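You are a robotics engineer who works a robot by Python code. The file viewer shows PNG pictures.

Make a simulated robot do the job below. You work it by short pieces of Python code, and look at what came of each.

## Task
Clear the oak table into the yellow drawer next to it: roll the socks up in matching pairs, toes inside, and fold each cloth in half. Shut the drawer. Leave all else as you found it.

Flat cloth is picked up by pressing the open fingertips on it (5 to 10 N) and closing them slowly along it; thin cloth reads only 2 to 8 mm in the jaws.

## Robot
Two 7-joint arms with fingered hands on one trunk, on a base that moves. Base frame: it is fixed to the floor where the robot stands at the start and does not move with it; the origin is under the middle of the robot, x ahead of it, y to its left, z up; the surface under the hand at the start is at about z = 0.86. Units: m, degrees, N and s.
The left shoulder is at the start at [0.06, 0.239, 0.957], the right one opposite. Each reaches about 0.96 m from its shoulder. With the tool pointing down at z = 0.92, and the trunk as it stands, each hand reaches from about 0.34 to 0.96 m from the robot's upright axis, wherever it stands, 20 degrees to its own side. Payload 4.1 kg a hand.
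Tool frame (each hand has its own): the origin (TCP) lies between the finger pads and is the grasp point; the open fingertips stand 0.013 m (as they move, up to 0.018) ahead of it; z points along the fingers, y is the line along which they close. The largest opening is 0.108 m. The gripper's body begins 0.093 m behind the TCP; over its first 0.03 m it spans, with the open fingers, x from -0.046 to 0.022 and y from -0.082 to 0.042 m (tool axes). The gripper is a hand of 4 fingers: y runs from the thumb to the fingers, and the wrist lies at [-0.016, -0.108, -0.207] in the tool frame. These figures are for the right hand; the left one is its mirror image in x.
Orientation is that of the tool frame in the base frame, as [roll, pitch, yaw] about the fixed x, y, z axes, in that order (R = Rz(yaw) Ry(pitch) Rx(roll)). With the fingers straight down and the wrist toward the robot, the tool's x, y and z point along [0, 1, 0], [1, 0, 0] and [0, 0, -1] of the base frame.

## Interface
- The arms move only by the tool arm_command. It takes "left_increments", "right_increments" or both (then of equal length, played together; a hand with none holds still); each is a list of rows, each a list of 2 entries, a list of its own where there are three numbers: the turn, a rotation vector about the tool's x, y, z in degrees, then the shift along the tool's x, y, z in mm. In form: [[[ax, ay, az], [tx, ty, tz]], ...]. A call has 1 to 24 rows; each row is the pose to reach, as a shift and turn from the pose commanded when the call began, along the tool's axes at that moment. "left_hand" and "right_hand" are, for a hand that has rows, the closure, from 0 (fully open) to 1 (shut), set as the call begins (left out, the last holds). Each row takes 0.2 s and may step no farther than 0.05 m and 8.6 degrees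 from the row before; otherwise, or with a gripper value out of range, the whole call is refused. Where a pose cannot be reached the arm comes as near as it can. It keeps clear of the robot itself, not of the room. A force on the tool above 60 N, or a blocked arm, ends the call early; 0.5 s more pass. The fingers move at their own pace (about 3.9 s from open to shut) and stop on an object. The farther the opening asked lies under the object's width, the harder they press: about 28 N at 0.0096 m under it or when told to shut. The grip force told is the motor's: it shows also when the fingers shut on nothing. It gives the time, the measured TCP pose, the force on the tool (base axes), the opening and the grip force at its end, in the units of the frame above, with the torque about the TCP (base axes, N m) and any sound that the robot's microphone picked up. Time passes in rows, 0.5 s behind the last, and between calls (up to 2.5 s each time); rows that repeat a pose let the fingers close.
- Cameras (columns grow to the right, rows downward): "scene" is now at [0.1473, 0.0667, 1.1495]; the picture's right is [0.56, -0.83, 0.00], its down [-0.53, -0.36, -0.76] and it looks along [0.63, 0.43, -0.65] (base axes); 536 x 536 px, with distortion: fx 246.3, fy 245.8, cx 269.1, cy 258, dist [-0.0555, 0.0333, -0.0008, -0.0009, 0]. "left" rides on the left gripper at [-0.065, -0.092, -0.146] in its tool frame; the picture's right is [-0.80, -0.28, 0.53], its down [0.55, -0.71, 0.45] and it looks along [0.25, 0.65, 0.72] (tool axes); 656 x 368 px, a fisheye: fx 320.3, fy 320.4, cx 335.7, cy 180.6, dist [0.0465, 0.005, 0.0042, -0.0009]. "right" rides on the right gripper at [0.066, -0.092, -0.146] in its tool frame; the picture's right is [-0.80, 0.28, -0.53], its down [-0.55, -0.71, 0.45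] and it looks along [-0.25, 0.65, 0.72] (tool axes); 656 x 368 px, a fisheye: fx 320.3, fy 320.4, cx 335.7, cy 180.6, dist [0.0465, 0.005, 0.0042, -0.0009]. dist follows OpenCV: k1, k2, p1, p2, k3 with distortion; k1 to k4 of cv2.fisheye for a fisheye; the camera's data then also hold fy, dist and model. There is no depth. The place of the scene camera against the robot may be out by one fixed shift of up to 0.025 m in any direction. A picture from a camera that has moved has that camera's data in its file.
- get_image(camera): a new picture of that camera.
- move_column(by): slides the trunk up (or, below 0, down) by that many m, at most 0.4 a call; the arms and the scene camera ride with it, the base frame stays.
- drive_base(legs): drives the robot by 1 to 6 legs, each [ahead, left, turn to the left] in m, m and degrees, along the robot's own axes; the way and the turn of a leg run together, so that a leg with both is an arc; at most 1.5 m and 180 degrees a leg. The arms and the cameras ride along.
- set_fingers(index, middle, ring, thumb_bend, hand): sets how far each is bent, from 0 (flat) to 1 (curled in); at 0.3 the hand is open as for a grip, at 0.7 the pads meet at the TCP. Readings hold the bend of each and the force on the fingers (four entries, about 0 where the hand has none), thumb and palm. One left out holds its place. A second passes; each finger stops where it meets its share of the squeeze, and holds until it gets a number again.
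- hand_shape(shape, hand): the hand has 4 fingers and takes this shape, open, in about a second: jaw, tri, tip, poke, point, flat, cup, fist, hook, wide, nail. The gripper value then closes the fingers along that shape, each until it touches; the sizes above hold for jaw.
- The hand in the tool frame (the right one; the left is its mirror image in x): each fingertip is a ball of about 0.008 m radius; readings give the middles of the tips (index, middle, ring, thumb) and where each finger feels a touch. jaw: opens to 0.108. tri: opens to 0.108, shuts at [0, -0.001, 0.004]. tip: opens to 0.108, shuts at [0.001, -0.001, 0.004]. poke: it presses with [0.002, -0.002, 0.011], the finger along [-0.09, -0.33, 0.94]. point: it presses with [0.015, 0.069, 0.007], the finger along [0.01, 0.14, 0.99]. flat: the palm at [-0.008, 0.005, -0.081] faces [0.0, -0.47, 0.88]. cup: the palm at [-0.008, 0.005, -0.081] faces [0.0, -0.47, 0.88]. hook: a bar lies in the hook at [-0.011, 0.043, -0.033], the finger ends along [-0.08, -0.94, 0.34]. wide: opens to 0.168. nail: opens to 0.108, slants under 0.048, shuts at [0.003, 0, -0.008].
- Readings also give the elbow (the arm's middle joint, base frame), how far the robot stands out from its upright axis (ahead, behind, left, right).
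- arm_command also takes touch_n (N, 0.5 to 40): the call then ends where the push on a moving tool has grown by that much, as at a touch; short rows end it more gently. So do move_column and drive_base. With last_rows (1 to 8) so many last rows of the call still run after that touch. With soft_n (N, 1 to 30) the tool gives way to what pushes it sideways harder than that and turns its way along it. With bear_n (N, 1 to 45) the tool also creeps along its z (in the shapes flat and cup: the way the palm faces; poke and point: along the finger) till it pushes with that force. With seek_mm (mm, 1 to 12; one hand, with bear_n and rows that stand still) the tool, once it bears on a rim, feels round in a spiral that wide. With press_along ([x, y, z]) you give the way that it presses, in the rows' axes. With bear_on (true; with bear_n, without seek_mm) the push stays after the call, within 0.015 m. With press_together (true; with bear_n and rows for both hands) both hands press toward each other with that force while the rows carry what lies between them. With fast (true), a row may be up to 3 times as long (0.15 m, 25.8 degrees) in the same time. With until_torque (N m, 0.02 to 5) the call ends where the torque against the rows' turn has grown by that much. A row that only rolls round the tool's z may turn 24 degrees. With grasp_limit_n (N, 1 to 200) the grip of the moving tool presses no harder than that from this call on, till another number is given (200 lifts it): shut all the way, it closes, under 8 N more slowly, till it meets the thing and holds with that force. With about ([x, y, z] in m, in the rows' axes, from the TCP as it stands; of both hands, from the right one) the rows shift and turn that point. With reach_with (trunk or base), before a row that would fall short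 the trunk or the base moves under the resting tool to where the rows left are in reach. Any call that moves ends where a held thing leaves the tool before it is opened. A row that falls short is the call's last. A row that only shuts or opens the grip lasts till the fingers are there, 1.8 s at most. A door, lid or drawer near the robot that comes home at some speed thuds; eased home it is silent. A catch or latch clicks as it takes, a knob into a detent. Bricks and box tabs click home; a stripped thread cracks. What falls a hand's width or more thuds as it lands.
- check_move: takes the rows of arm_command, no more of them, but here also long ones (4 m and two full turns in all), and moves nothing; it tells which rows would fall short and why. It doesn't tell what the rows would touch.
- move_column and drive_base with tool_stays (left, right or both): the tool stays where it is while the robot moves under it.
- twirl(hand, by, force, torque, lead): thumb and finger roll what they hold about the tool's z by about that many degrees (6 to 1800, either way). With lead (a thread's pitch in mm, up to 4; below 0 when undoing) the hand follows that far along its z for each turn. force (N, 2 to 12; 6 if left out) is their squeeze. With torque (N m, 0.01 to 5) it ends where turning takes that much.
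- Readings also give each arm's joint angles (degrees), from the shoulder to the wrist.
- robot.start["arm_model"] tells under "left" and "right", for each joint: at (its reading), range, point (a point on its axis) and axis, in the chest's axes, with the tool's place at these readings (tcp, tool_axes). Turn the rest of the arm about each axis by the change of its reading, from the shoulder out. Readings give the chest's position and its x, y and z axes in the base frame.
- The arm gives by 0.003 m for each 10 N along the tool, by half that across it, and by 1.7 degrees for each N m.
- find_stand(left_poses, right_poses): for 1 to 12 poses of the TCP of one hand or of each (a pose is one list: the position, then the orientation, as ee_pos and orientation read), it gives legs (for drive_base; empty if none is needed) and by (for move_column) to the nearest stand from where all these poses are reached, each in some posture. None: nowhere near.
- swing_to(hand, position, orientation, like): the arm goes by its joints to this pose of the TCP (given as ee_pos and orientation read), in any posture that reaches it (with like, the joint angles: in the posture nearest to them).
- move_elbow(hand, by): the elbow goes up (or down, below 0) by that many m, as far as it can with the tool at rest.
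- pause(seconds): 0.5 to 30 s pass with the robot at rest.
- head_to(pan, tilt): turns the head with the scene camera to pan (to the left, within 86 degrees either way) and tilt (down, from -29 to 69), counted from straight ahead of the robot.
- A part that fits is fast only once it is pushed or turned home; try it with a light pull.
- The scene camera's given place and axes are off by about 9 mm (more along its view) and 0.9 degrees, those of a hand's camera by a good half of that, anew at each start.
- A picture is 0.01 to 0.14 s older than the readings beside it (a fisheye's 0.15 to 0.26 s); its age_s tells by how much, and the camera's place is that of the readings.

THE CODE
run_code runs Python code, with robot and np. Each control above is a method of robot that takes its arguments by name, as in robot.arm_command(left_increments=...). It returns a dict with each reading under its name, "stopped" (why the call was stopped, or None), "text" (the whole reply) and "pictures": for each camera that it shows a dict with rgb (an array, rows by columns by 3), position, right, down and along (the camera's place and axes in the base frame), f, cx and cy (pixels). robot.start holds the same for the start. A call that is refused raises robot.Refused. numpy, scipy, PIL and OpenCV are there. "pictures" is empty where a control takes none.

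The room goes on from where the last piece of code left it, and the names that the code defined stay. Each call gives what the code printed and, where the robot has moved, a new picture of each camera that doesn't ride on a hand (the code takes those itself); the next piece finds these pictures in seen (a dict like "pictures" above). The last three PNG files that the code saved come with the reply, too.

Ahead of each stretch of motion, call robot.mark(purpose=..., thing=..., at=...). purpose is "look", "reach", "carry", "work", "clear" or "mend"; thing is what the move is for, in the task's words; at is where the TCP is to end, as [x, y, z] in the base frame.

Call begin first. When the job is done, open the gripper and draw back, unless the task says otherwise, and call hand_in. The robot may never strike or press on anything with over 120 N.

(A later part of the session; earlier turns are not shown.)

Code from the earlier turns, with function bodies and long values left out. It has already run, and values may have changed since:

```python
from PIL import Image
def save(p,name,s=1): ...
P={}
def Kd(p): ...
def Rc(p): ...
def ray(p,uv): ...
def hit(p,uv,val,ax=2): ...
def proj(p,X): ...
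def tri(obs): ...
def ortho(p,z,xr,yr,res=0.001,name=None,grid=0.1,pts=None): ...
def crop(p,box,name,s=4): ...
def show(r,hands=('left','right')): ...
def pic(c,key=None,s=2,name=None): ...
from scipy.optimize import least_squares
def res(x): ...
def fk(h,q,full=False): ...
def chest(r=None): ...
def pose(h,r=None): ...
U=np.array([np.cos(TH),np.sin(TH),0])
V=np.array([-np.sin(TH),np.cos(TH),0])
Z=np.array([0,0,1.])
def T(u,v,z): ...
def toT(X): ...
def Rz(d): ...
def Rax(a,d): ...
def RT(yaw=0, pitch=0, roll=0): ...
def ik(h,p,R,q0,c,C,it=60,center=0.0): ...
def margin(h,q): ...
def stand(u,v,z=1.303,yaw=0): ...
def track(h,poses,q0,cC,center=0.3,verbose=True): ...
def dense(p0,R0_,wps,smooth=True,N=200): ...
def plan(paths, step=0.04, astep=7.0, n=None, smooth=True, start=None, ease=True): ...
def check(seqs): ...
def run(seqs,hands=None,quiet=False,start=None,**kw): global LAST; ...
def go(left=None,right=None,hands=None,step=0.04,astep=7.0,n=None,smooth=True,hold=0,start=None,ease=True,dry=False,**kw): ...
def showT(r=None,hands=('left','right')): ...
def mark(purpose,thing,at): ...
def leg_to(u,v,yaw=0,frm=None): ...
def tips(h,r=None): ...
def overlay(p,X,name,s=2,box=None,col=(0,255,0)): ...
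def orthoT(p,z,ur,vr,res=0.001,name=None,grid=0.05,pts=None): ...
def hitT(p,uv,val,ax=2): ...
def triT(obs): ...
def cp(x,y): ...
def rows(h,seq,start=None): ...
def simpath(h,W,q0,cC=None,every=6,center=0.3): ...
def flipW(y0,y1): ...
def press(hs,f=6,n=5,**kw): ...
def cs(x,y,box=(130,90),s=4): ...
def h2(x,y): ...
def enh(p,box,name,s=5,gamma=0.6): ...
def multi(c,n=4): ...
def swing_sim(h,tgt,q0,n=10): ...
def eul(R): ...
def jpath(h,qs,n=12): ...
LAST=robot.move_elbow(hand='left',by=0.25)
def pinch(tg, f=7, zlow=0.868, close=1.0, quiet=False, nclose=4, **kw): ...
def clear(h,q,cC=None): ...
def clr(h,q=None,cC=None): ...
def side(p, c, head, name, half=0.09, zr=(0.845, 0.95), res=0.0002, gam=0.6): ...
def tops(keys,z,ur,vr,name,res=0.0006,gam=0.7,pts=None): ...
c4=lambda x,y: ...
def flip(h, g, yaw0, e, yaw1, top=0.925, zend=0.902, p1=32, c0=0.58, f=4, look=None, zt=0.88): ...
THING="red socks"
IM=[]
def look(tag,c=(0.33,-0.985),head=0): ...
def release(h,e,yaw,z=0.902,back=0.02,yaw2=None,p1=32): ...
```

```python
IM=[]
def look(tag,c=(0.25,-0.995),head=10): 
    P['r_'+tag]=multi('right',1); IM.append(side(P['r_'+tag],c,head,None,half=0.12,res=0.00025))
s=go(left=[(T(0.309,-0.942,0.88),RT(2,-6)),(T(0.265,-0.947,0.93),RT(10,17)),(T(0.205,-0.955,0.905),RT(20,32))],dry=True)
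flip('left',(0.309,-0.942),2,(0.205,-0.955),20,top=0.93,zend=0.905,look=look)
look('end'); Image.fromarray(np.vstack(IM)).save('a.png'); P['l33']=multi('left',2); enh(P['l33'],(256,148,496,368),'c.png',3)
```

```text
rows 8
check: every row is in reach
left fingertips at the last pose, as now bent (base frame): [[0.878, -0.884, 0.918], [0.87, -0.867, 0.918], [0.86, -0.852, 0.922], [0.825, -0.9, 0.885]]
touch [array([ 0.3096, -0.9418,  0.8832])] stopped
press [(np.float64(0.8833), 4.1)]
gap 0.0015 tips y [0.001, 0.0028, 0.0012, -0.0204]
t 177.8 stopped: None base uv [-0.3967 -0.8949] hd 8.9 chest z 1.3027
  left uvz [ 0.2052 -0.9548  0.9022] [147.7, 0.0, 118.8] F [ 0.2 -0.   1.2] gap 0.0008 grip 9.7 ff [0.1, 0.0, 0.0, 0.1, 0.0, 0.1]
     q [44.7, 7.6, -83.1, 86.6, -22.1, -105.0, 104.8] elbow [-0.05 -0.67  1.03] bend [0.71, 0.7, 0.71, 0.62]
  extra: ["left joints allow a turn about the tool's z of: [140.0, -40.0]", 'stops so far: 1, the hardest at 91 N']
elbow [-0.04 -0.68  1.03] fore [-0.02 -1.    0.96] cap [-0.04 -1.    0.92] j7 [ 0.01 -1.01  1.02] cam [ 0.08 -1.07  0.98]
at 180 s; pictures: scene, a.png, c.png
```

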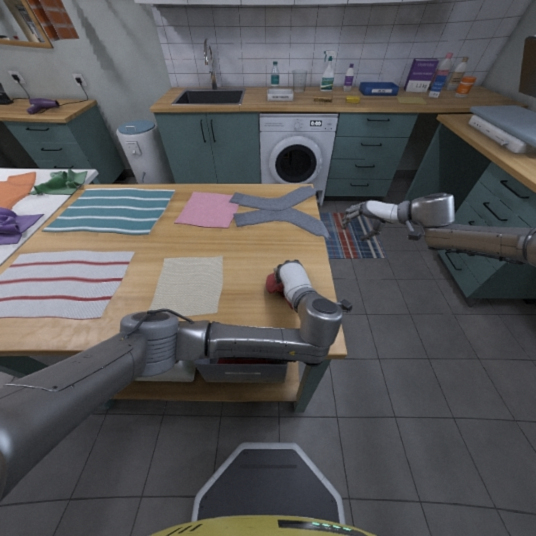

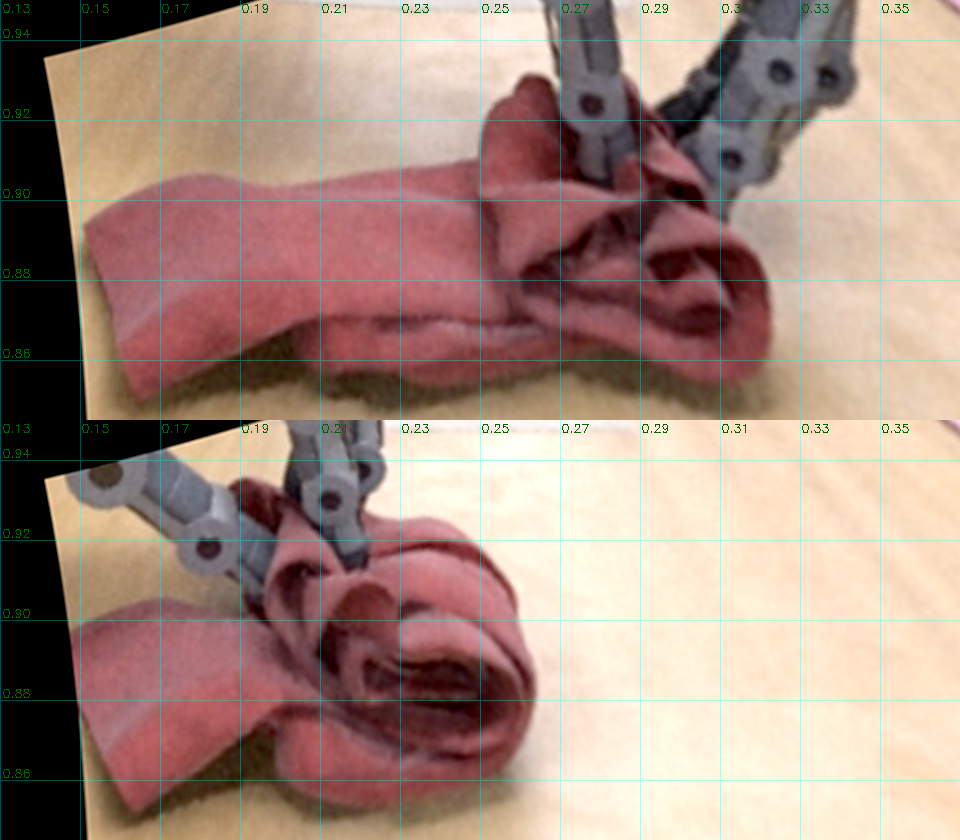

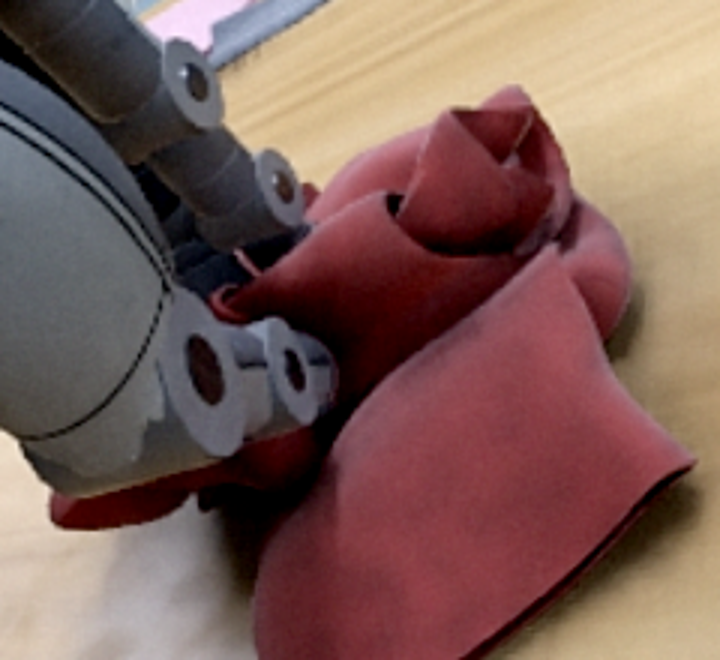

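```python
P['l33']=multi('left',5); enh(P['l33'],(336,228,536,368),'b.png',5,gamma=0.45)
release('left',(0.205,-0.955),20,z=0.905,back=0.015,yaw2=15)
P['r34']=multi('right',2); P['l34']=multi('left',3); P['s34']=multi('scene',3)
side(P['r34'],(0.22,-1.0),15,'a.png'); tops(['s34','l34'],0.88,(0.06,0.32),(-1.08,-0.82),'o.png',0.0005)
```

```text
at 186 s; pictures: scene, b.png, a.png, o.png
```

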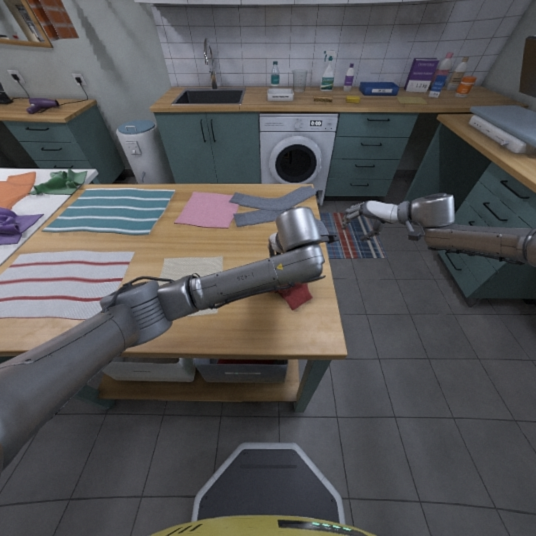

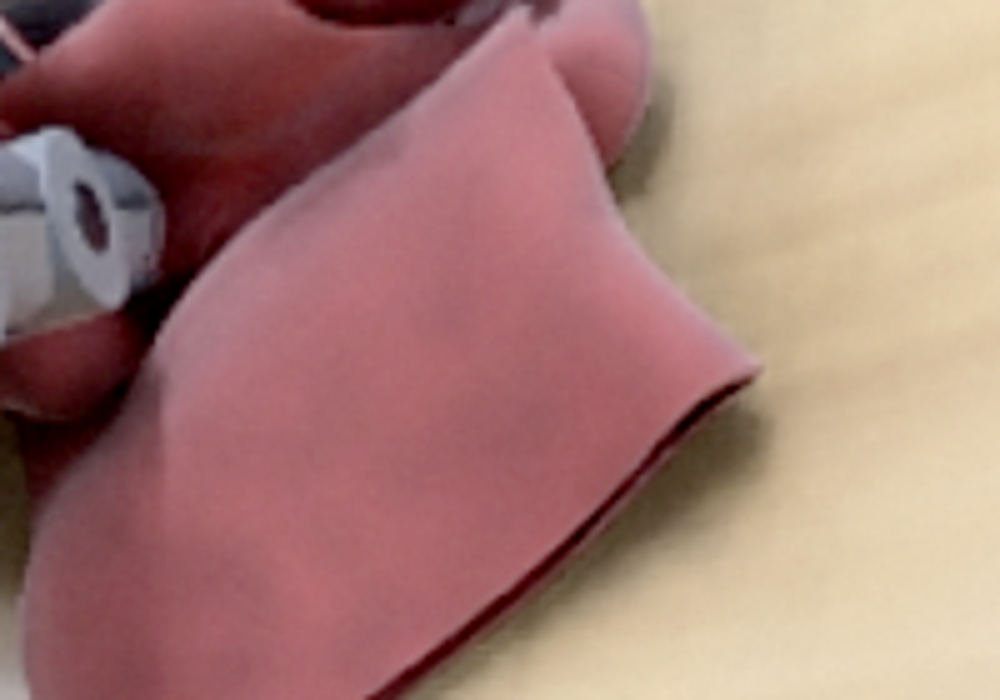

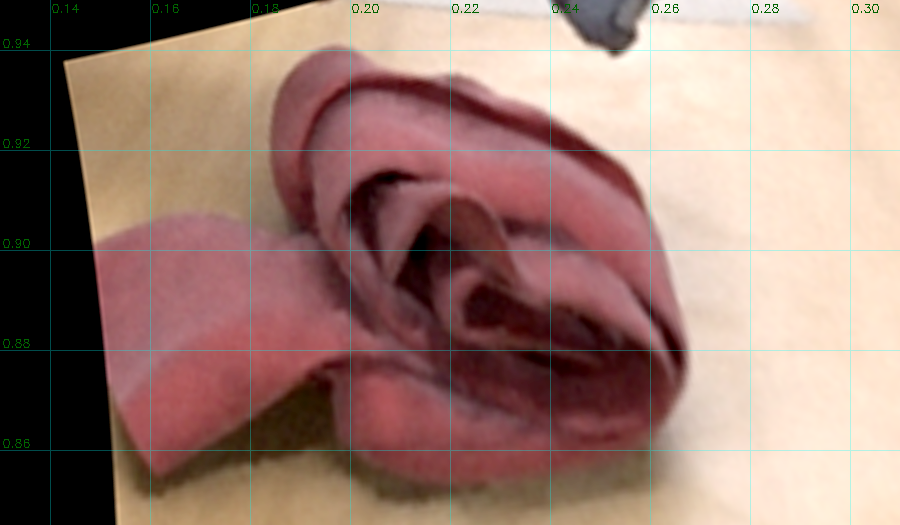

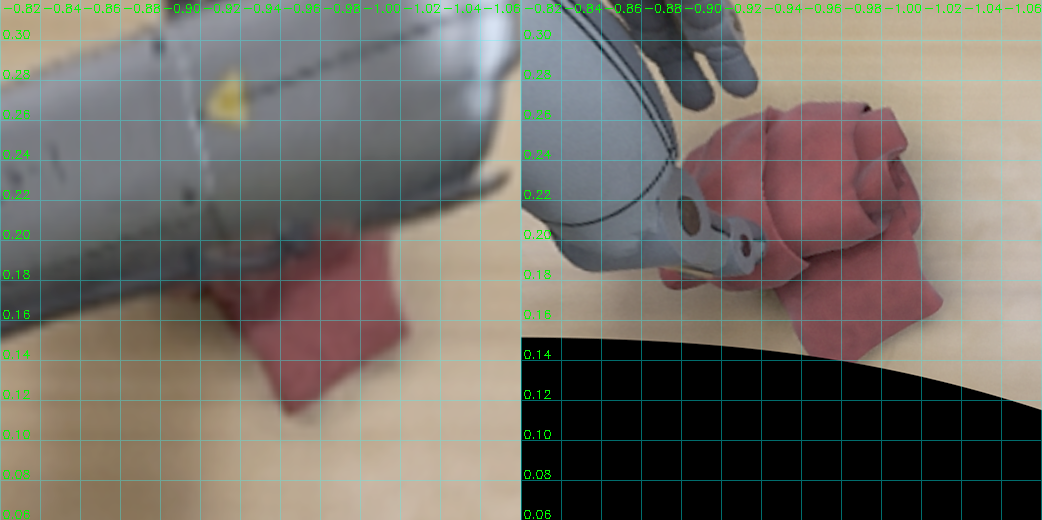

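```python
G=T(0.251,-0.955,0.883); Rg=RT(10,-11); mark("mend","red socks, folded cuff",T(0.25,-0.955,1.01))
go(left=[(G+0.035*Z,Rg),(G+0.012*Z,Rg)],hands={'left':0.56},step=0.02,quiet=True)
pinch({'left':(G,Rg)},f=4,quiet=True); print('gap',LAST['left_finger_gap'],[t[1] for t in LAST['left_fingertips']])
P['r35']=multi('right',1); a1=side(P['r35'],(0.25,-1.0),10,None,half=0.12,res=0.0003,zr=(0.845,0.96))
go(left=[(T(0.24,-0.957,0.93),RT(10,0)),(T(0.235,-0.957,1.01),RT(8,12))],step=0.02)
P['r36']=multi('right',1); P['l36']=multi('left',2)
Image.fromarray(np.vstack([a1,side(P['r36'],(0.25,-1.0),10,None,half=0.12,res=0.0003,zr=(0.845,1.04))])).save('a.png'); enh(P['l36'],(256,148,536,368),'c.png',3)
```

```text
touch [array([ 0.2511, -0.9553,  0.8844])] stopped
press [(np.float64(0.8842), 3.7)]
gap 0.0 [-0.0003, 0.0028, 0.0014, -0.0226]
t 196.2 stopped: None base uv [-0.3967 -0.8949] hd 8.9 chest z 1.302
  left uvz [ 0.2343 -0.9567  1.0095] [167.9, 0.2, 106.9] F [-0.1  0.5  0.3] gap 0.0 grip 10.7 ff [0.0, 0.1, 0.0, 0.0, 0.1, 0.0]
     q [55.7, 15.9, -67.9, 104.1, 7.9, -102.7, 88.6] elbow [ 0.02 -0.64  1.1 ] bend [0.71, 0.7, 0.71, 0.63]
  extra: ["left joints allow a turn about the tool's z of: [270.0, -20.0]", 'stops so far: 1, the hardest at 91 N']
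at 198 s; pictures: scene, a.png, c.png
```

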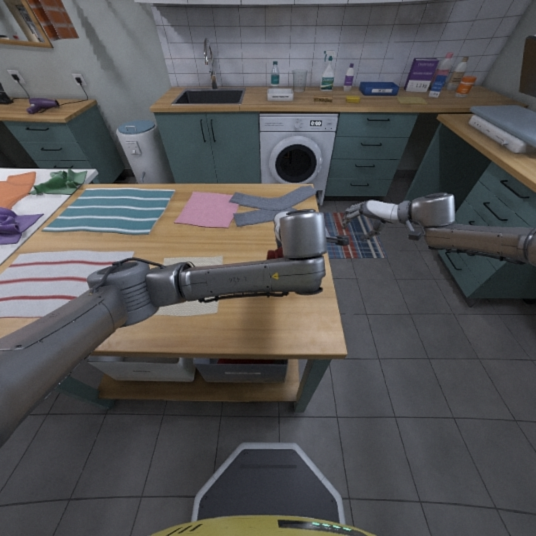

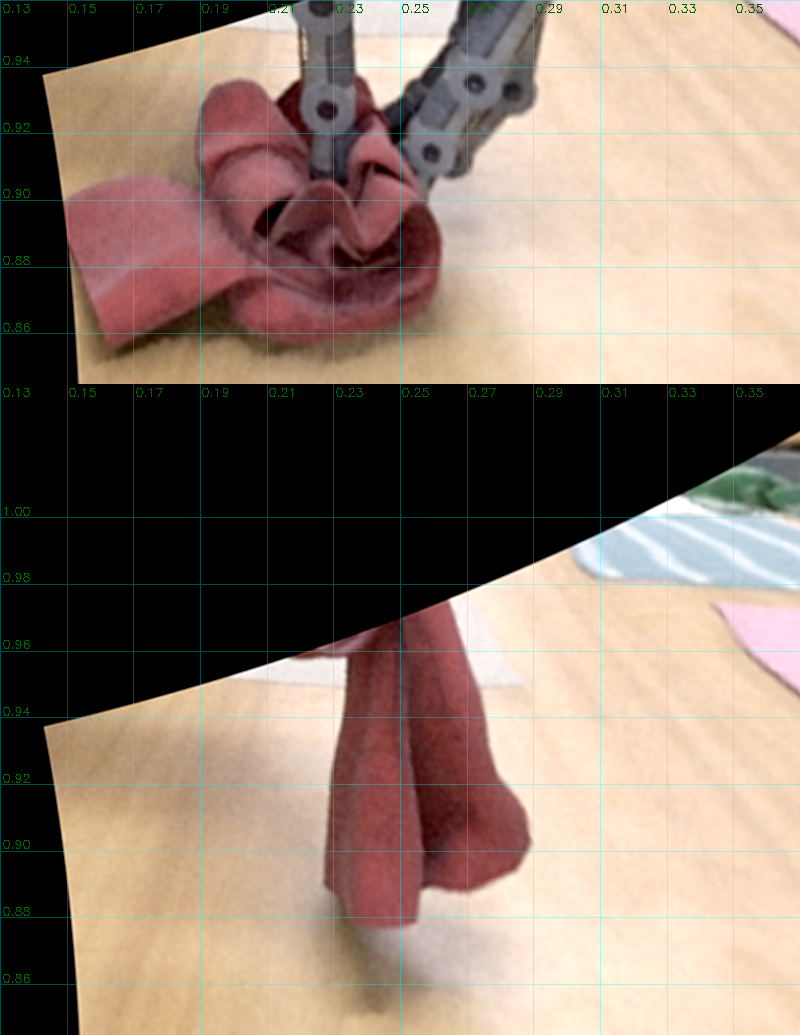

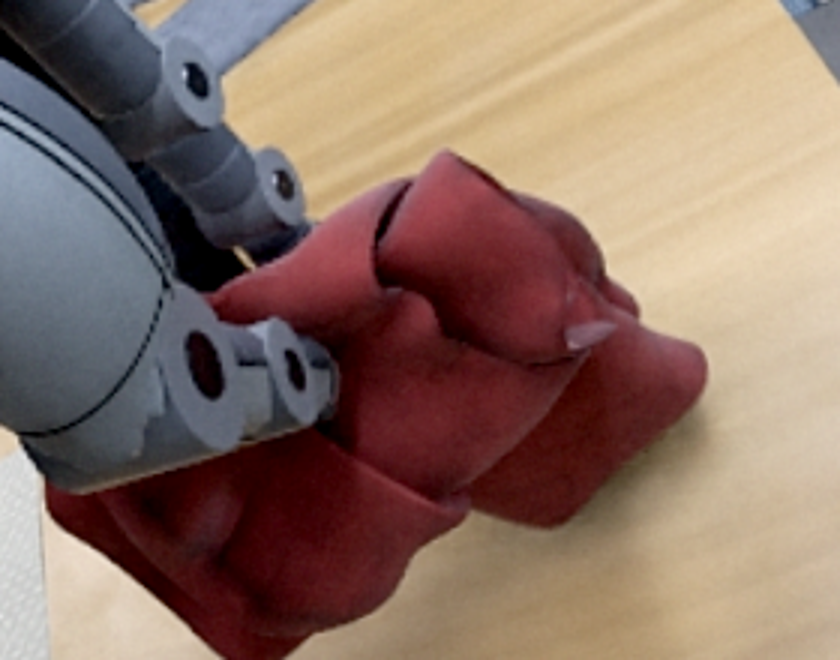

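```python
mark("work","red socks",T(0.28,-0.945,0.905))
W=[(T(0.25,-0.955,0.99),RT(8,8)),(T(0.31,-0.947,0.965),RT(8,2)),(T(0.37,-0.94,0.935),RT(8,-2))]
s=plan({'left':W},step=0.02); run(s)
P['r37']=multi('right',2); P['l37']=multi('left',2)
side(P['r37'],(0.33,-0.99),8,'a.png',half=0.12,res=0.00025,zr=(0.845,0.97)); enh(P['l37'],(256,148,536,368),'c.png',3)
```

```text
t 200.4 stopped: None base uv [-0.3967 -0.8949] hd 8.9 chest z 1.3028
  left uvz [ 0.3707 -0.9406  0.9343] [-178.1, 0.2, 107.1] F [0.2 1.  0.3] gap 0.0 grip 10.6 ff [0.0, 0.1, 0.0, 0.1, 0.0, 0.0]
     q [62.3, 10.9, -62.5, 66.3, 25.8, -76.9, 74.9] elbow [ 0.03 -0.68  1.14] bend [0.71, 0.7, 0.71, 0.63]
  extra: ["left joints allow a turn about the tool's z of: [90.0, -40.0]", 'stops so far: 1, the hardest at 91 N']
at 201 s; pictures: scene, a.png, c.png
```

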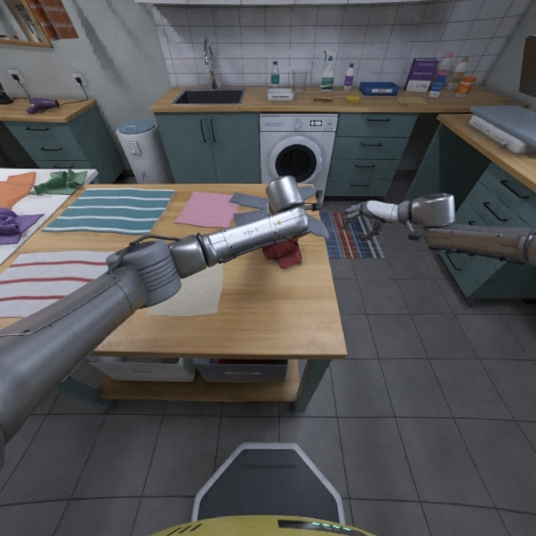

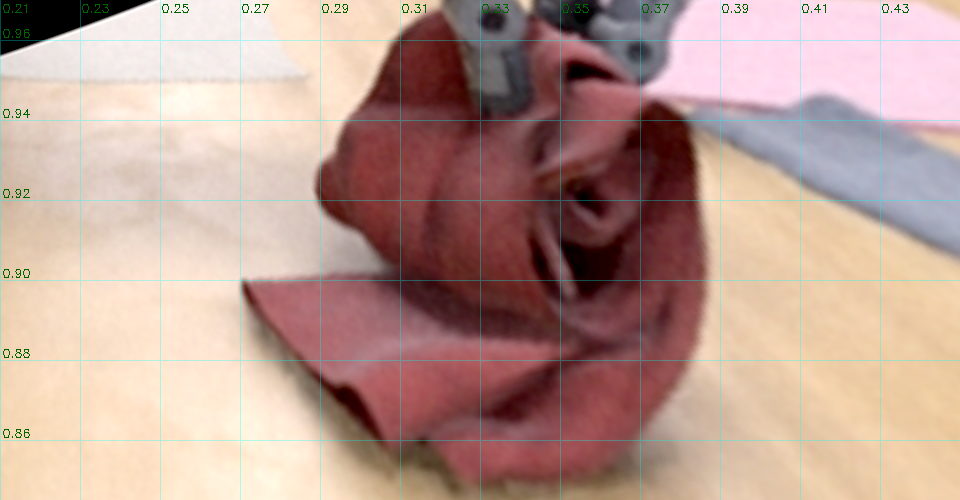

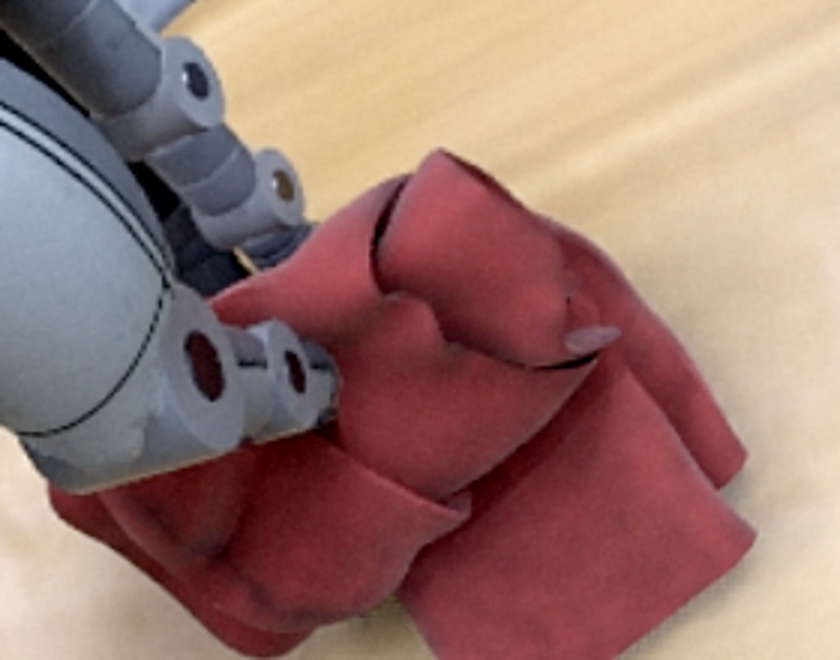

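```python
W=[(T(0.35,-0.943,0.928),RT(10,12)),(T(0.325,-0.948,0.917),RT(13,24)),(T(0.305,-0.952,0.907),RT(15,32))]
s=plan({'left':W},step=0.013,astep=5); run(s)
P['r38']=multi('right',1); a1=side(P['r38'],(0.33,-1.0),12,None,half=0.11,res=0.00025)
release('left',(0.305,-0.952),15,z=0.907,back=0.01,yaw2=12)
P['r39']=multi('right',2); P['l39']=multi('left',3); P['s39']=multi('scene',3)
Image.fromarray(np.vstack([a1,side(P['r39'],(0.33,-1.0),12,None,half=0.11,res=0.00025)])).save('a.png'); tops(['s39','l39'],0.88,(0.2,0.44),(-1.08,-0.82),'o.png',0.0005)
```

```text
t 202.8 stopped: None base uv [-0.3967 -0.8949] hd 8.9 chest z 1.3023
  left uvz [ 0.3044 -0.9519  0.9074] [147.6, -0.2, 113.9] F [0.1 1.2 1.5] gap 0.0 grip 9.7 ff [0.0, 0.1, 0.0, 0.0, 0.0, 0.1]
     q [51.1, 9.4, -80.2, 75.4, -17.0, -88.4, 104.1] elbow [-0.01 -0.67  1.06] bend [0.71, 0.7, 0.71, 0.62]
  extra: ["left joints allow a turn about the tool's z of: [130.0, -60.0]", 'stops so far: 1, the hardest at 91 N']
at 206 s; pictures: scene, a.png, o.png
```

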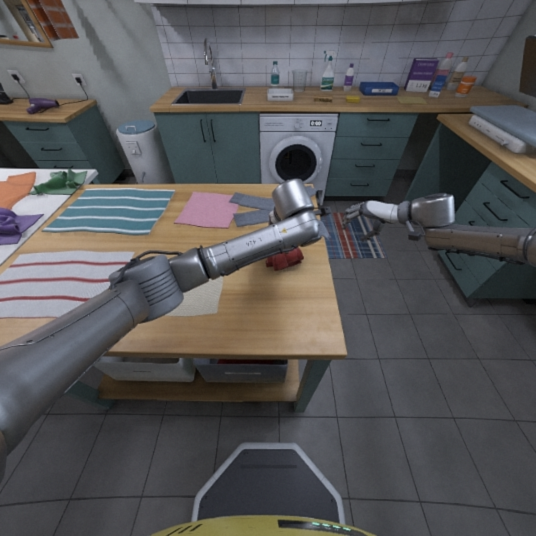

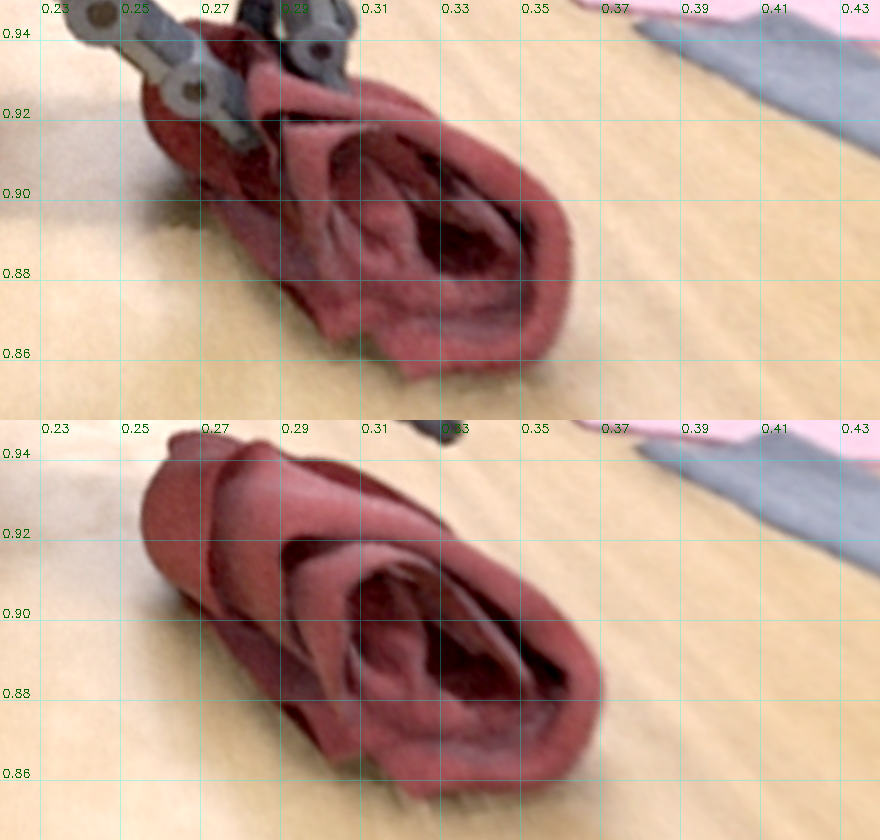

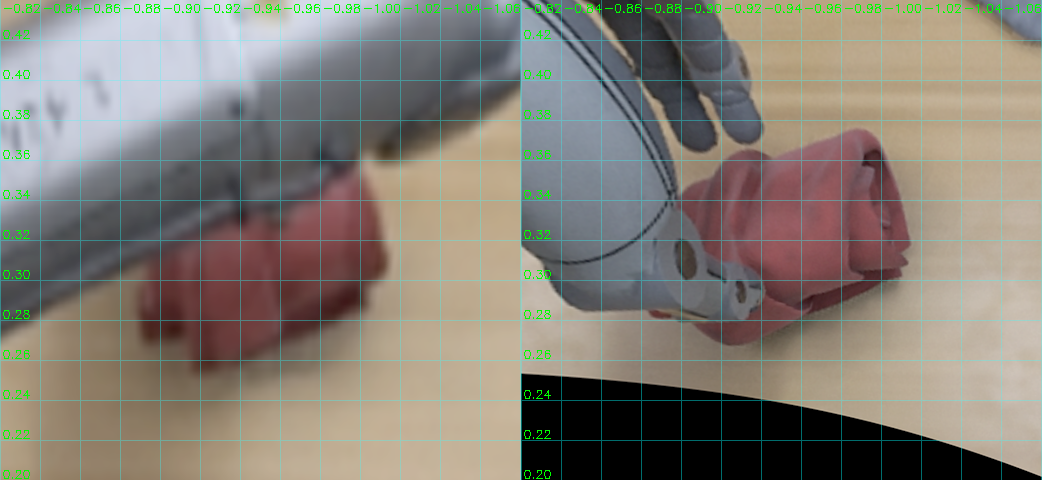

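```python
G=T(0.321,-0.951,0.8745); Rg=RT(18,-3); mark("reach","red sock roll",G)
go(left=[(G+0.062*Z,Rg)],hands={'left':0.08},n=2,hold=4,quiet=True)
go(left=[(G,Rg)],step=0.015,quiet=True)
go(left=[(G,Rg)],n=1,hold=1,hands={'left':0.76},grasp_limit_n=10)
print(LAST['left_fingertips'])
P['r40']=multi('right',1); a1=side(P['r40'],(0.33,-1.0),15,None,half=0.11,res=0.00025)
mark("carry","red sock roll",T(-0.02,0.19,0.63))
go(left=[(G+0.05*Z,Rg)],step=0.012)
P['r41']=multi('right',1); P['l41']=multi('left',1)
Image.fromarray(np.vstack([a1,side(P['r41'],(0.33,-1.0),15,None,half=0.11,res=0.00025,zr=(0.845,0.99))])).save('a.png'); enh(P['l41'],(256,148,536,368),'c.png',3)
```

```text
t 210.0 stopped: None base uv [-0.3967 -0.8949] hd 8.9 chest z 1.3021
  left uvz [ 0.3222 -0.9508  0.8748] [-177.4, 0.1, 117.0] F [0.5 1.5 5. ] gap 0.0636 grip 0.0 ff [1.7, 2.2, 0.0, 0.0, 0.0, 0.0]
     q [55.0, 6.1, -62.4, 66.7, 16.7, -82.9, 85.6] elbow [ 0.   -0.7   1.09] bend [0.48, 0.47, 0.48, 0.45]
  extra: ['left_touch: [[-0.0131, 0.0384, 0.0133], [0.0143, 0.0382, 0.0128], -, -]', "left joints allow a turn about the tool's z of: [110.0, -40.0]", 'stops so far: 1, the hardest at 91 N']
[[-0.0092, 0.0375, 0.004], [0.0098, 0.039, 0.0038], [0.0278, 0.0364, 0.0001], [0.0041, -0.039, 0.0032]]
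t 212.1 stopped: None base uv [-0.3967 -0.8949] hd 8.9 chest z 1.302
  left uvz [ 0.3202 -0.9506  0.9229] [-176.3, -0.1, 117.1] F [-0.1  0.9  0.3] gap 0.0228 grip 0.3 ff [0.1, 0.0, 0.1, 0.0, 0.0, 0.1]
     q [57.5, 7.8, -59.7, 72.4, 19.8, -89.4, 84.2] elbow [ 0.02 -0.69  1.11] bend [0.65, 0.63, 0.67, 0.61]
  extra: ["left joints allow a turn about the tool's z of: [120.0, -50.0]", 'stops so far: 1, the hardest at 91 N']
at 213 s; pictures: scene, a.png, c.png
```

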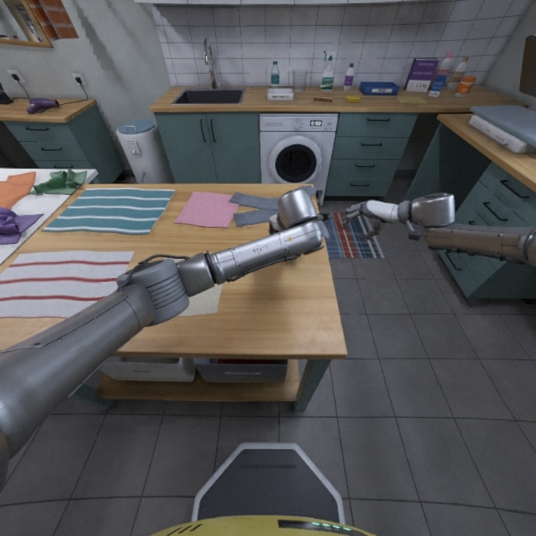

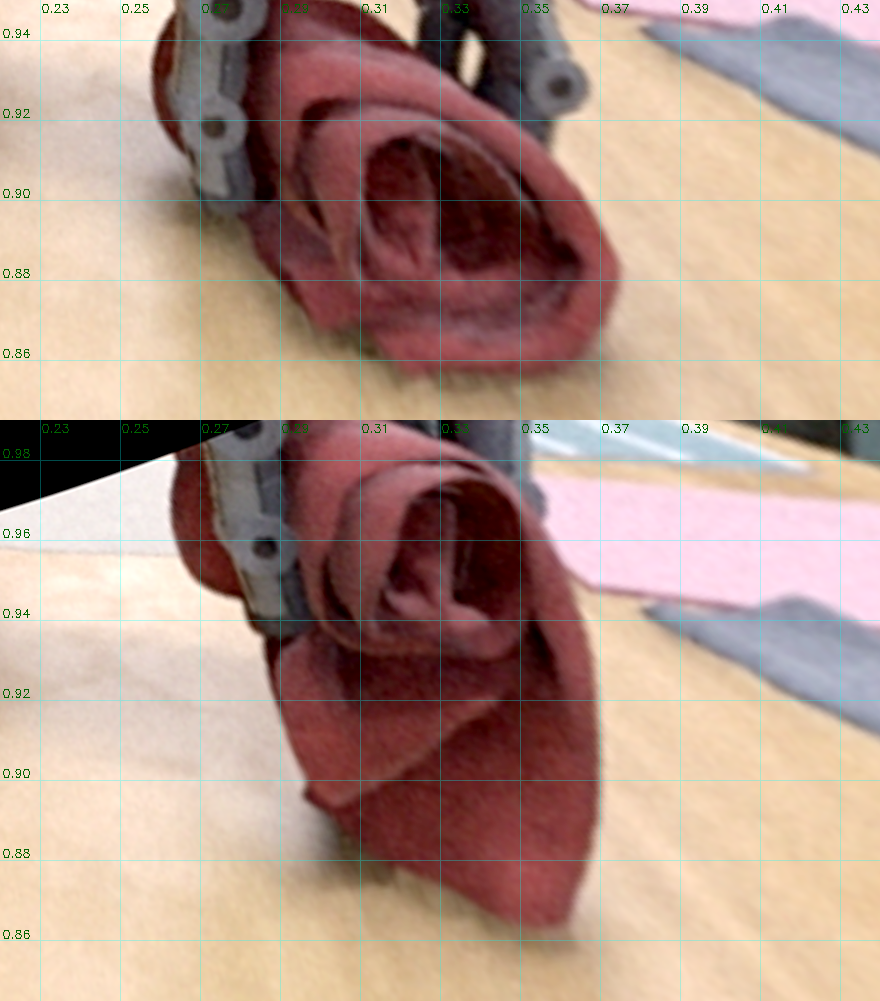

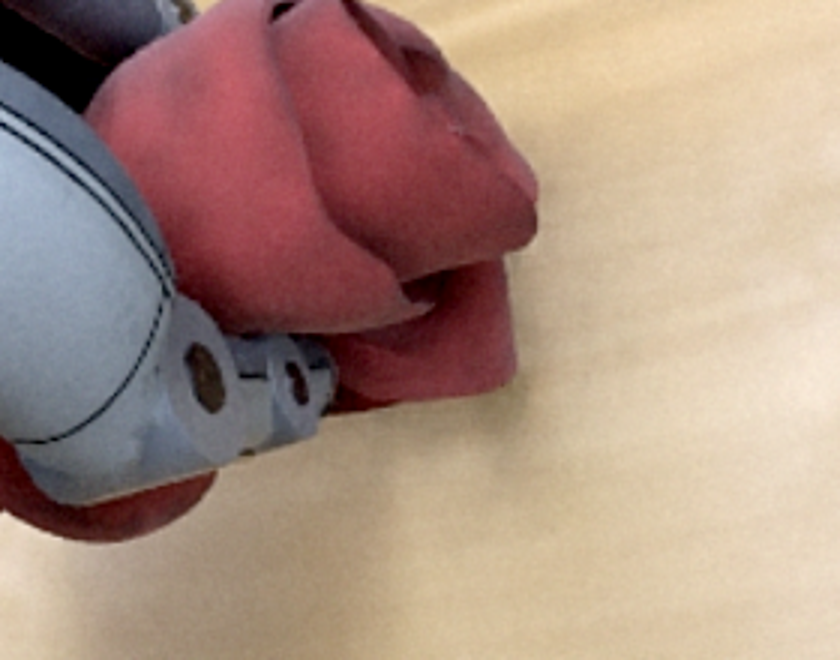

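```python
WL=[(T(0.28,-0.88,1.0),RT(10,-5)),(T(0.09,-0.645,1.0),RT(0,-5))]
WR=[(T(0.30,-1.19,1.0),RT(-305,18)),(T(0.12,-1.20,1.04),RT(-320,10))]
s=plan({'left':WL,'right':WR},step=0.035); t=check(s)
if 'every row' in t:
    run(s,hands={'left':0.83}); print(clr('left')); print(clr('right'))
    LAST=robot.drive_base(legs=[leg_to(-0.53,-0.06)]); showT()
    LAST=robot.head_to(pan=25,tilt=58)
    P['s42']=multi('scene',2); save(P['s42'],'scene.png',2); P['l42']=multi('left',1); save(P['l42'],'left.png',1.5)
```

```text
check: every row is in reach
left fingertips at the last pose, as now bent (base frame): [[0.703, -0.608, 0.994], [0.703, -0.589, 0.994], [0.696, -0.572, 0.999], [0.667, -0.604, 0.998]]
right fingertips at the last pose, as now bent (base frame): [[0.819, -1.113, 1.041], [0.833, -1.126, 1.042], [0.846, -1.137, 1.046], [0.782, -1.174, 1.03]]
t 215.4 stopped: None base uv [-0.3967 -0.8949] hd 8.9 chest z 1.3034
  left uvz [ 0.09   -0.6439  1.0002] [-175.1, 0.3, 99.1] F [-0.6  0.7 -0.5] gap 0.0161 grip 0.3 ff [0.1, 0.1, 0.0, 0.1, 0.0, 0.0]
     q [21.2, 57.1, -37.0, 143.1, 31.1, -93.6, 66.3] elbow [-0.18 -0.36  1.11] bend [0.65, 0.64, 0.69, 0.63]
  right uvz [ 0.1187 -1.1983  1.0405] [170.0, 0.2, 139.0] F [-0.7 -0.4  0.2] gap 0.0544 grip 0.0 ff [0.0, 0.0, 0.0, 0.1, 0.1, 0.0]
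     q [87.0, 94.1, -125.1, 125.9, -10.9, -6.0, 94.1] elbow [-0.2  -1.49  1.41] bend [0.5, 0.5, 0.5, 0.5]
  extra: ["left joints allow a turn about the tool's z of: [260.0, -80.0]", "right joints allow a turn about the tool's z of: [110.0, -360.0]", 'stops so far: 1, the hardest at 91 N']
elbow [-0.18 -0.36  1.11] fore [-0.05 -0.66  1.19] cap [-0.09 -0.67  1.16] j7 [-0.   -0.63  1.22] cam [ 0.01 -0.71  1.16]
elbow [-0.2  -1.49  1.41] fore [-0.01 -1.34  1.18] cap [-0.04 -1.36  1.15] j7 [ 0.02 -1.3   1.23] cam [-0.02 -1.22  1.17]
t 220.4 stopped: None base uv [-0.5286 -0.0553] hd 8.5 chest z 1.3034
  left uvz [-0.0367  0.1904  1.    ] [-174.9, 0.0, 98.2] F [-0.4  0.7 -0.3] gap 0.0161 grip 0.6 ff [0.1, 0.0, 0.0, 0.0, 0.0, 0.0]
     q [21.4, 57.2, -37.1, 143.0, 31.4, -93.6, 65.9] elbow [-0.31  0.48  1.11] bend [0.65, 0.64, 0.69, 0.63]
  right uvz [-0.0124 -0.3653  1.0396] [170.0, 0.1, 138.6] F [-1.9  0.1 -0.9] gap 0.0544 grip 0.1 ff [0.1, 0.0, 0.0, 0.0, 0.0, 0.1]
     q [87.2, 94.2, -125.3, 125.9, -10.8, -5.8, 93.9] elbow [-0.33 -0.65  1.41] bend [0.5, 0.5, 0.5, 0.5]
  extra: ['stops so far: 1, the hardest at 91 N']
at 222 s; pictures: scene, scene.png, left.png
```

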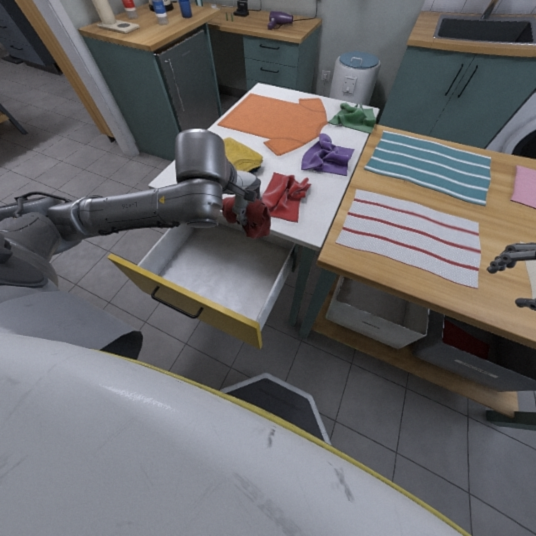

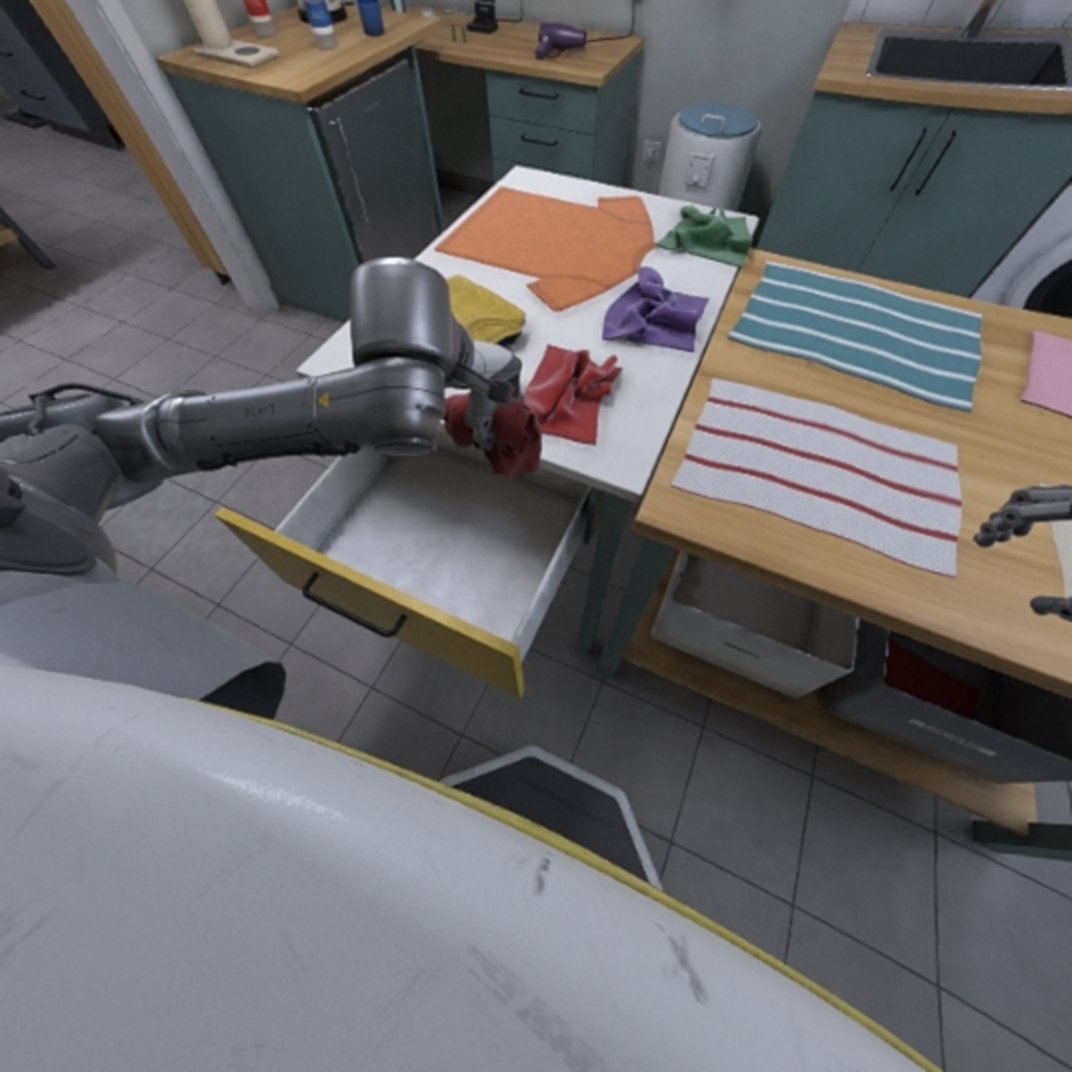

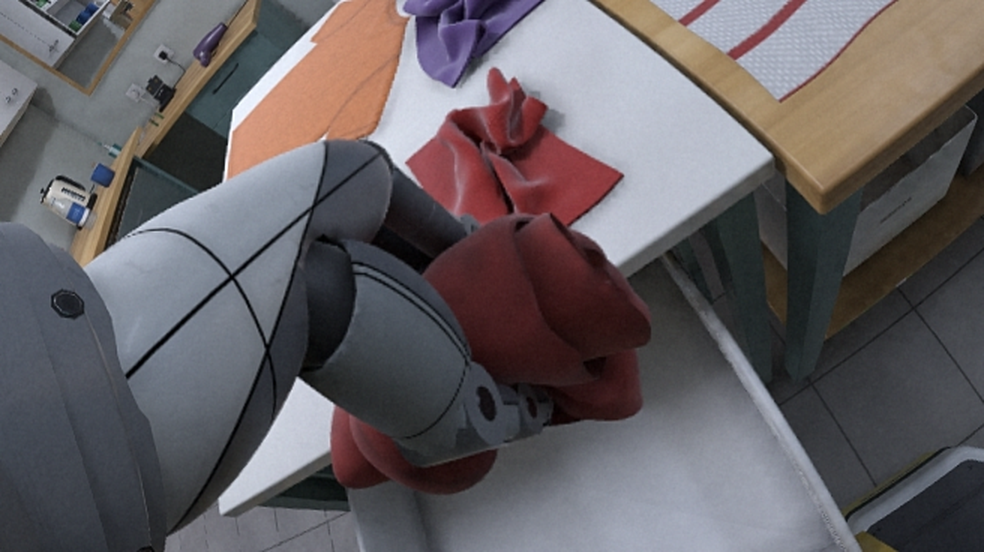

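```python
def fitline(obs,ax,x0):
    # line parallel to table axis ax (0:u,1:v); returns other coordinate and z
    d=[U,V][ax]
    def f(x):
        a=T(0,x[0],x[1]) if ax==0 else T(x[0],0,x[1]); o=[]
        for p,uv in obs:
            v=ray(p,uv)[0]; n=np.cross(v,d); n/=np.linalg.norm(n); o.append(n@(a-p['position']))
        return o
    s=least_squares(f,x0); return s.x,np.round(s.fun,3)
h15=lambda x,y:[(x+.5)/1.5-.5,(y+.5)/1.5-.5]
print('right wall top',fitline([(P['s42'],h2(516,641)),(P['s42'],h2(588,492))+() ,(P['l42'],h15(668,260)),(P['l42'],h15(845,540)),(P['s6'],cp(728,738)),(P['s6'],cp(1010,352))],0,[0.11,0.73]))
print('left wall top',fitline([(P['s42'],h2(276,528)),(P['s42'],h2(338,460)),(P['l42'],h15(350,495)),(P['l42'],h15(362,550)),(P['s6'],cp(240,372)),(P['s6'],cp(555,112))],0,[0.58,0.73]))
print('left floor',fitline([(P['s42'],h2(322,550)),(P['s42'],h2(388,462)),(P['l42'],h15(418,500)),(P['l42'],h15(430,550)),(P['s6'],cp(350,450)),(P['s6'],cp(655,165))],0,[0.57,0.6]))
print('front top',hitT(P['s42'],[h2(222,508),h2(518,646),h2(216,515),h2(514,657)],0.822))
print('white edge',fitline([(P['s42'],h2(545,462)),(P['s42'],h2(638,495)),(P['l42'],h15(620,265)),(P['l42'],h15(765,165)),(P['l4'],h2(700,398)),(P['l4'],h2(900,262))],1,[0.05,0.86]))
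q=np.array(LAST['left_joint angles'])
for u,z,pt in [(-0.06,0.92,-10),(-0.07,0.83,-15),(-0.07,0.74,-20),(-0.06,0.67,-22),(-0.02,0.635,-22),(0.0,0.615,-18)]:
    q,e=ik('left',T(u,0.2,z),RT(0,pt),q,*chest(),it=30); print(u,z,pt,np.round(q),round(e,3),clr('left',q))
```

```text
right wall top (array([0.1034, 0.7433]), array([ 0.   ,  0.001, -0.   , -0.   , -0.001,  0.   ]))
left wall top (array([0.5985, 0.6991]), array([ 0.003, -0.004, -0.006, -0.005,  0.008,  0.003]))
left floor (array([0.5593, 0.6066]), array([-0.   ,  0.002, -0.005, -0.   ,  0.002,  0.001]))
front top [[-0.2179  0.607   0.822 ]
 [-0.2223  0.0845  0.822 ]
 [-0.232   0.6063  0.822 ]
 [-0.2378  0.0829  0.822 ]]
white edge (array([0.052 , 0.8573]), array([ 0.002,  0.002, -0.002, -0.001,  0.   , -0.001]))
-0.06 0.92 -10 [ 20.  62. -50. 137.  27. -82.  72.] 0.0 elbow [-0.32  0.5   1.13] fore [-0.19  0.2   1.11] cap [-0.22  0.18  1.1 ] j7 [-0.13  0.22  1.14] cam [-0.13  0.14  1.08]
-0.07 0.83 -15 [ 21.  60. -61. 127.  24. -73.  73.] 0.0 elbow [-0.32  0.49  1.11] fore [-0.18  0.2   1.03] cap [-0.22  0.18  1.02] j7 [-0.12  0.22  1.06] cam [-0.12  0.14  0.99]
-0.07 0.74 -20 [ 20.  53. -64. 112.  24. -65.  69.] 0.0 elbow [-0.32  0.46  1.08] fore [-0.16  0.19  0.95] cap [-0.2   0.18  0.94] j7 [-0.1   0.22  0.97] cam [-0.11  0.14  0.91]
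-0.06 0.67 -22 [ 20.  47. -67.  98.  25. -58.  66.] 0.0 elbow [-0.31  0.43  1.05] fore [-0.14  0.19  0.89] cap [-0.18  0.17  0.88] j7 [-0.08  0.22  0.9 ] cam [-0.09  0.14  0.84]
-0.02 0.635 -22 [ 24.  41. -68.  85.  28. -53.  62.] 0.0 elbow [-0.28  0.39  1.03] fore [-0.1   0.19  0.85] cap [-0.14  0.16  0.84] j7 [-0.04  0.22  0.87] cam [-0.05  0.14  0.8 ]
0.0 0.615 -18 [ 24.  38. -67.  78.  23. -47.  62.] 0.0 elbow [-0.28  0.38  1.02] fore [-0.09  0.19  0.83] cap [-0.13  0.17  0.81] j7 [-0.04  0.22  0.85] cam [-0.04  0.14  0.78]
at 222 s; pictures: none, as the robot has not moved
```

```python
mark("carry","red sock roll",T(0.01,0.197,0.617))
W=[(T(-0.065,0.197,0.90),RT(0,-12)),(T(-0.07,0.197,0.76),RT(0,-20)),(T(-0.06,0.197,0.68),RT(0,-20)),(T(-0.02,0.197,0.648),RT(0,-16)),(T(0.005,0.197,0.632),RT(0,-12))]
s=plan({'left':W[:2]},step=0.035); t=check(plan({'left':W}))
if 'every row' in t:
    run(s); print(clr('left'))
    go(left=W[2:],step=0.018); print(clr('left'))
    go(left=[(T(0.008,0.197,0.604),RT(0,-11))],step=0.004,ease=False,touch_n=5); print(clr('left'))
    P['l43']=multi('left',2); enh(P['l43'],(256,68,656,368),'a.png',2,gamma=0.5)
```

```text
check: every row is in reach
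left fingertips at the last pose, as now bent (base frame): [[0.486, 0.209, 0.625], [0.485, 0.228, 0.625], [0.477, 0.245, 0.63], [0.453, 0.214, 0.633]]
t 223.6 stopped: None base uv [-0.5286 -0.0553] hd 8.5 chest z 1.3036
  left uvz [-0.07    0.1972  0.76  ] [-160.0, 0.3, 98.8] F [-0.8  1.2  0.9] gap 0.0159 grip 0.8 ff [0.1, 0.0, 0.0, 0.0, 0.1, 0.0]
     q [11.6, 47.0, -49.8, 115.0, 23.6, -74.3, 58.3] elbow [-0.36  0.44  1.04] bend [0.65, 0.64, 0.69, 0.63]
  extra: ["left joints allow a turn about the tool's z of: [230.0, -60.0]", 'stops so far: 1, the hardest at 91 N']
elbow [-0.36  0.44  1.04] fore [-0.16  0.18  0.98] cap [-0.19  0.16  0.97] j7 [-0.1   0.21  0.99] cam [-0.11  0.13  0.93]
t 226.0 stopped: None base uv [-0.5286 -0.0553] hd 8.5 chest z 1.3034
  left uvz [0.005  0.1973 0.6324] [-167.7, -0.5, 98.9] F [-0.5  1.2  0. ] gap 0.0159 grip 1.2 ff [0.0, 0.1, 0.0, 0.1, 0.0, 0.0]
     q [14.7, 34.1, -53.0, 82.7, 12.3, -51.0, 55.9] elbow [-0.33  0.37  0.99] bend [0.66, 0.64, 0.69, 0.63]
  extra: ["left joints allow a turn about the tool's z of: [40.0, -120.0]", 'stops so far: 1, the hardest at 91 N']
elbow [-0.33  0.37  0.99] fore [-0.11  0.17  0.84] cap [-0.14  0.15  0.82] j7 [-0.06  0.21  0.86] cam [-0.06  0.13  0.8 ]
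t 227.4 stopped: stopped in row 3 (left hand): the force on the tool changed by as much as was asked; the commanded pose now lies on the row's line, as far along as the tool got base uv [-0.5286 -0.0553] hd 8.5 chest z 1.3033
  left uvz [0.0058 0.1965 0.6291] [-168.2, -0.1, 99.2] F [-0.2  1.9  1.1] gap 0.0159 grip 0.6 ff [0.0, 0.0, 0.0, 0.0, 0.0, 0.1]
     q [14.4, 33.6, -52.6, 82.0, 11.7, -50.0, 56.1] elbow [-0.33  0.37  0.99] bend [0.66, 0.64, 0.69, 0.63]
  extra: ["left joints allow a turn about the tool's z of: [40.0, -120.0]", 'stops so far: 1, the hardest at 91 N', "stopped in row 3 (left hand): the force on the tool changed by as much as was asked; the commanded pose now lies on the row's line, as far along as the tool got"]
elbow [-0.33  0.36  0.99] fore [-0.11  0.17  0.83] cap [-0.14  0.15  0.82] j7 [-0.06  0.21  0.86] cam [-0.06  0.13  0.79]
at 228 s; pictures: scene, a.png
```

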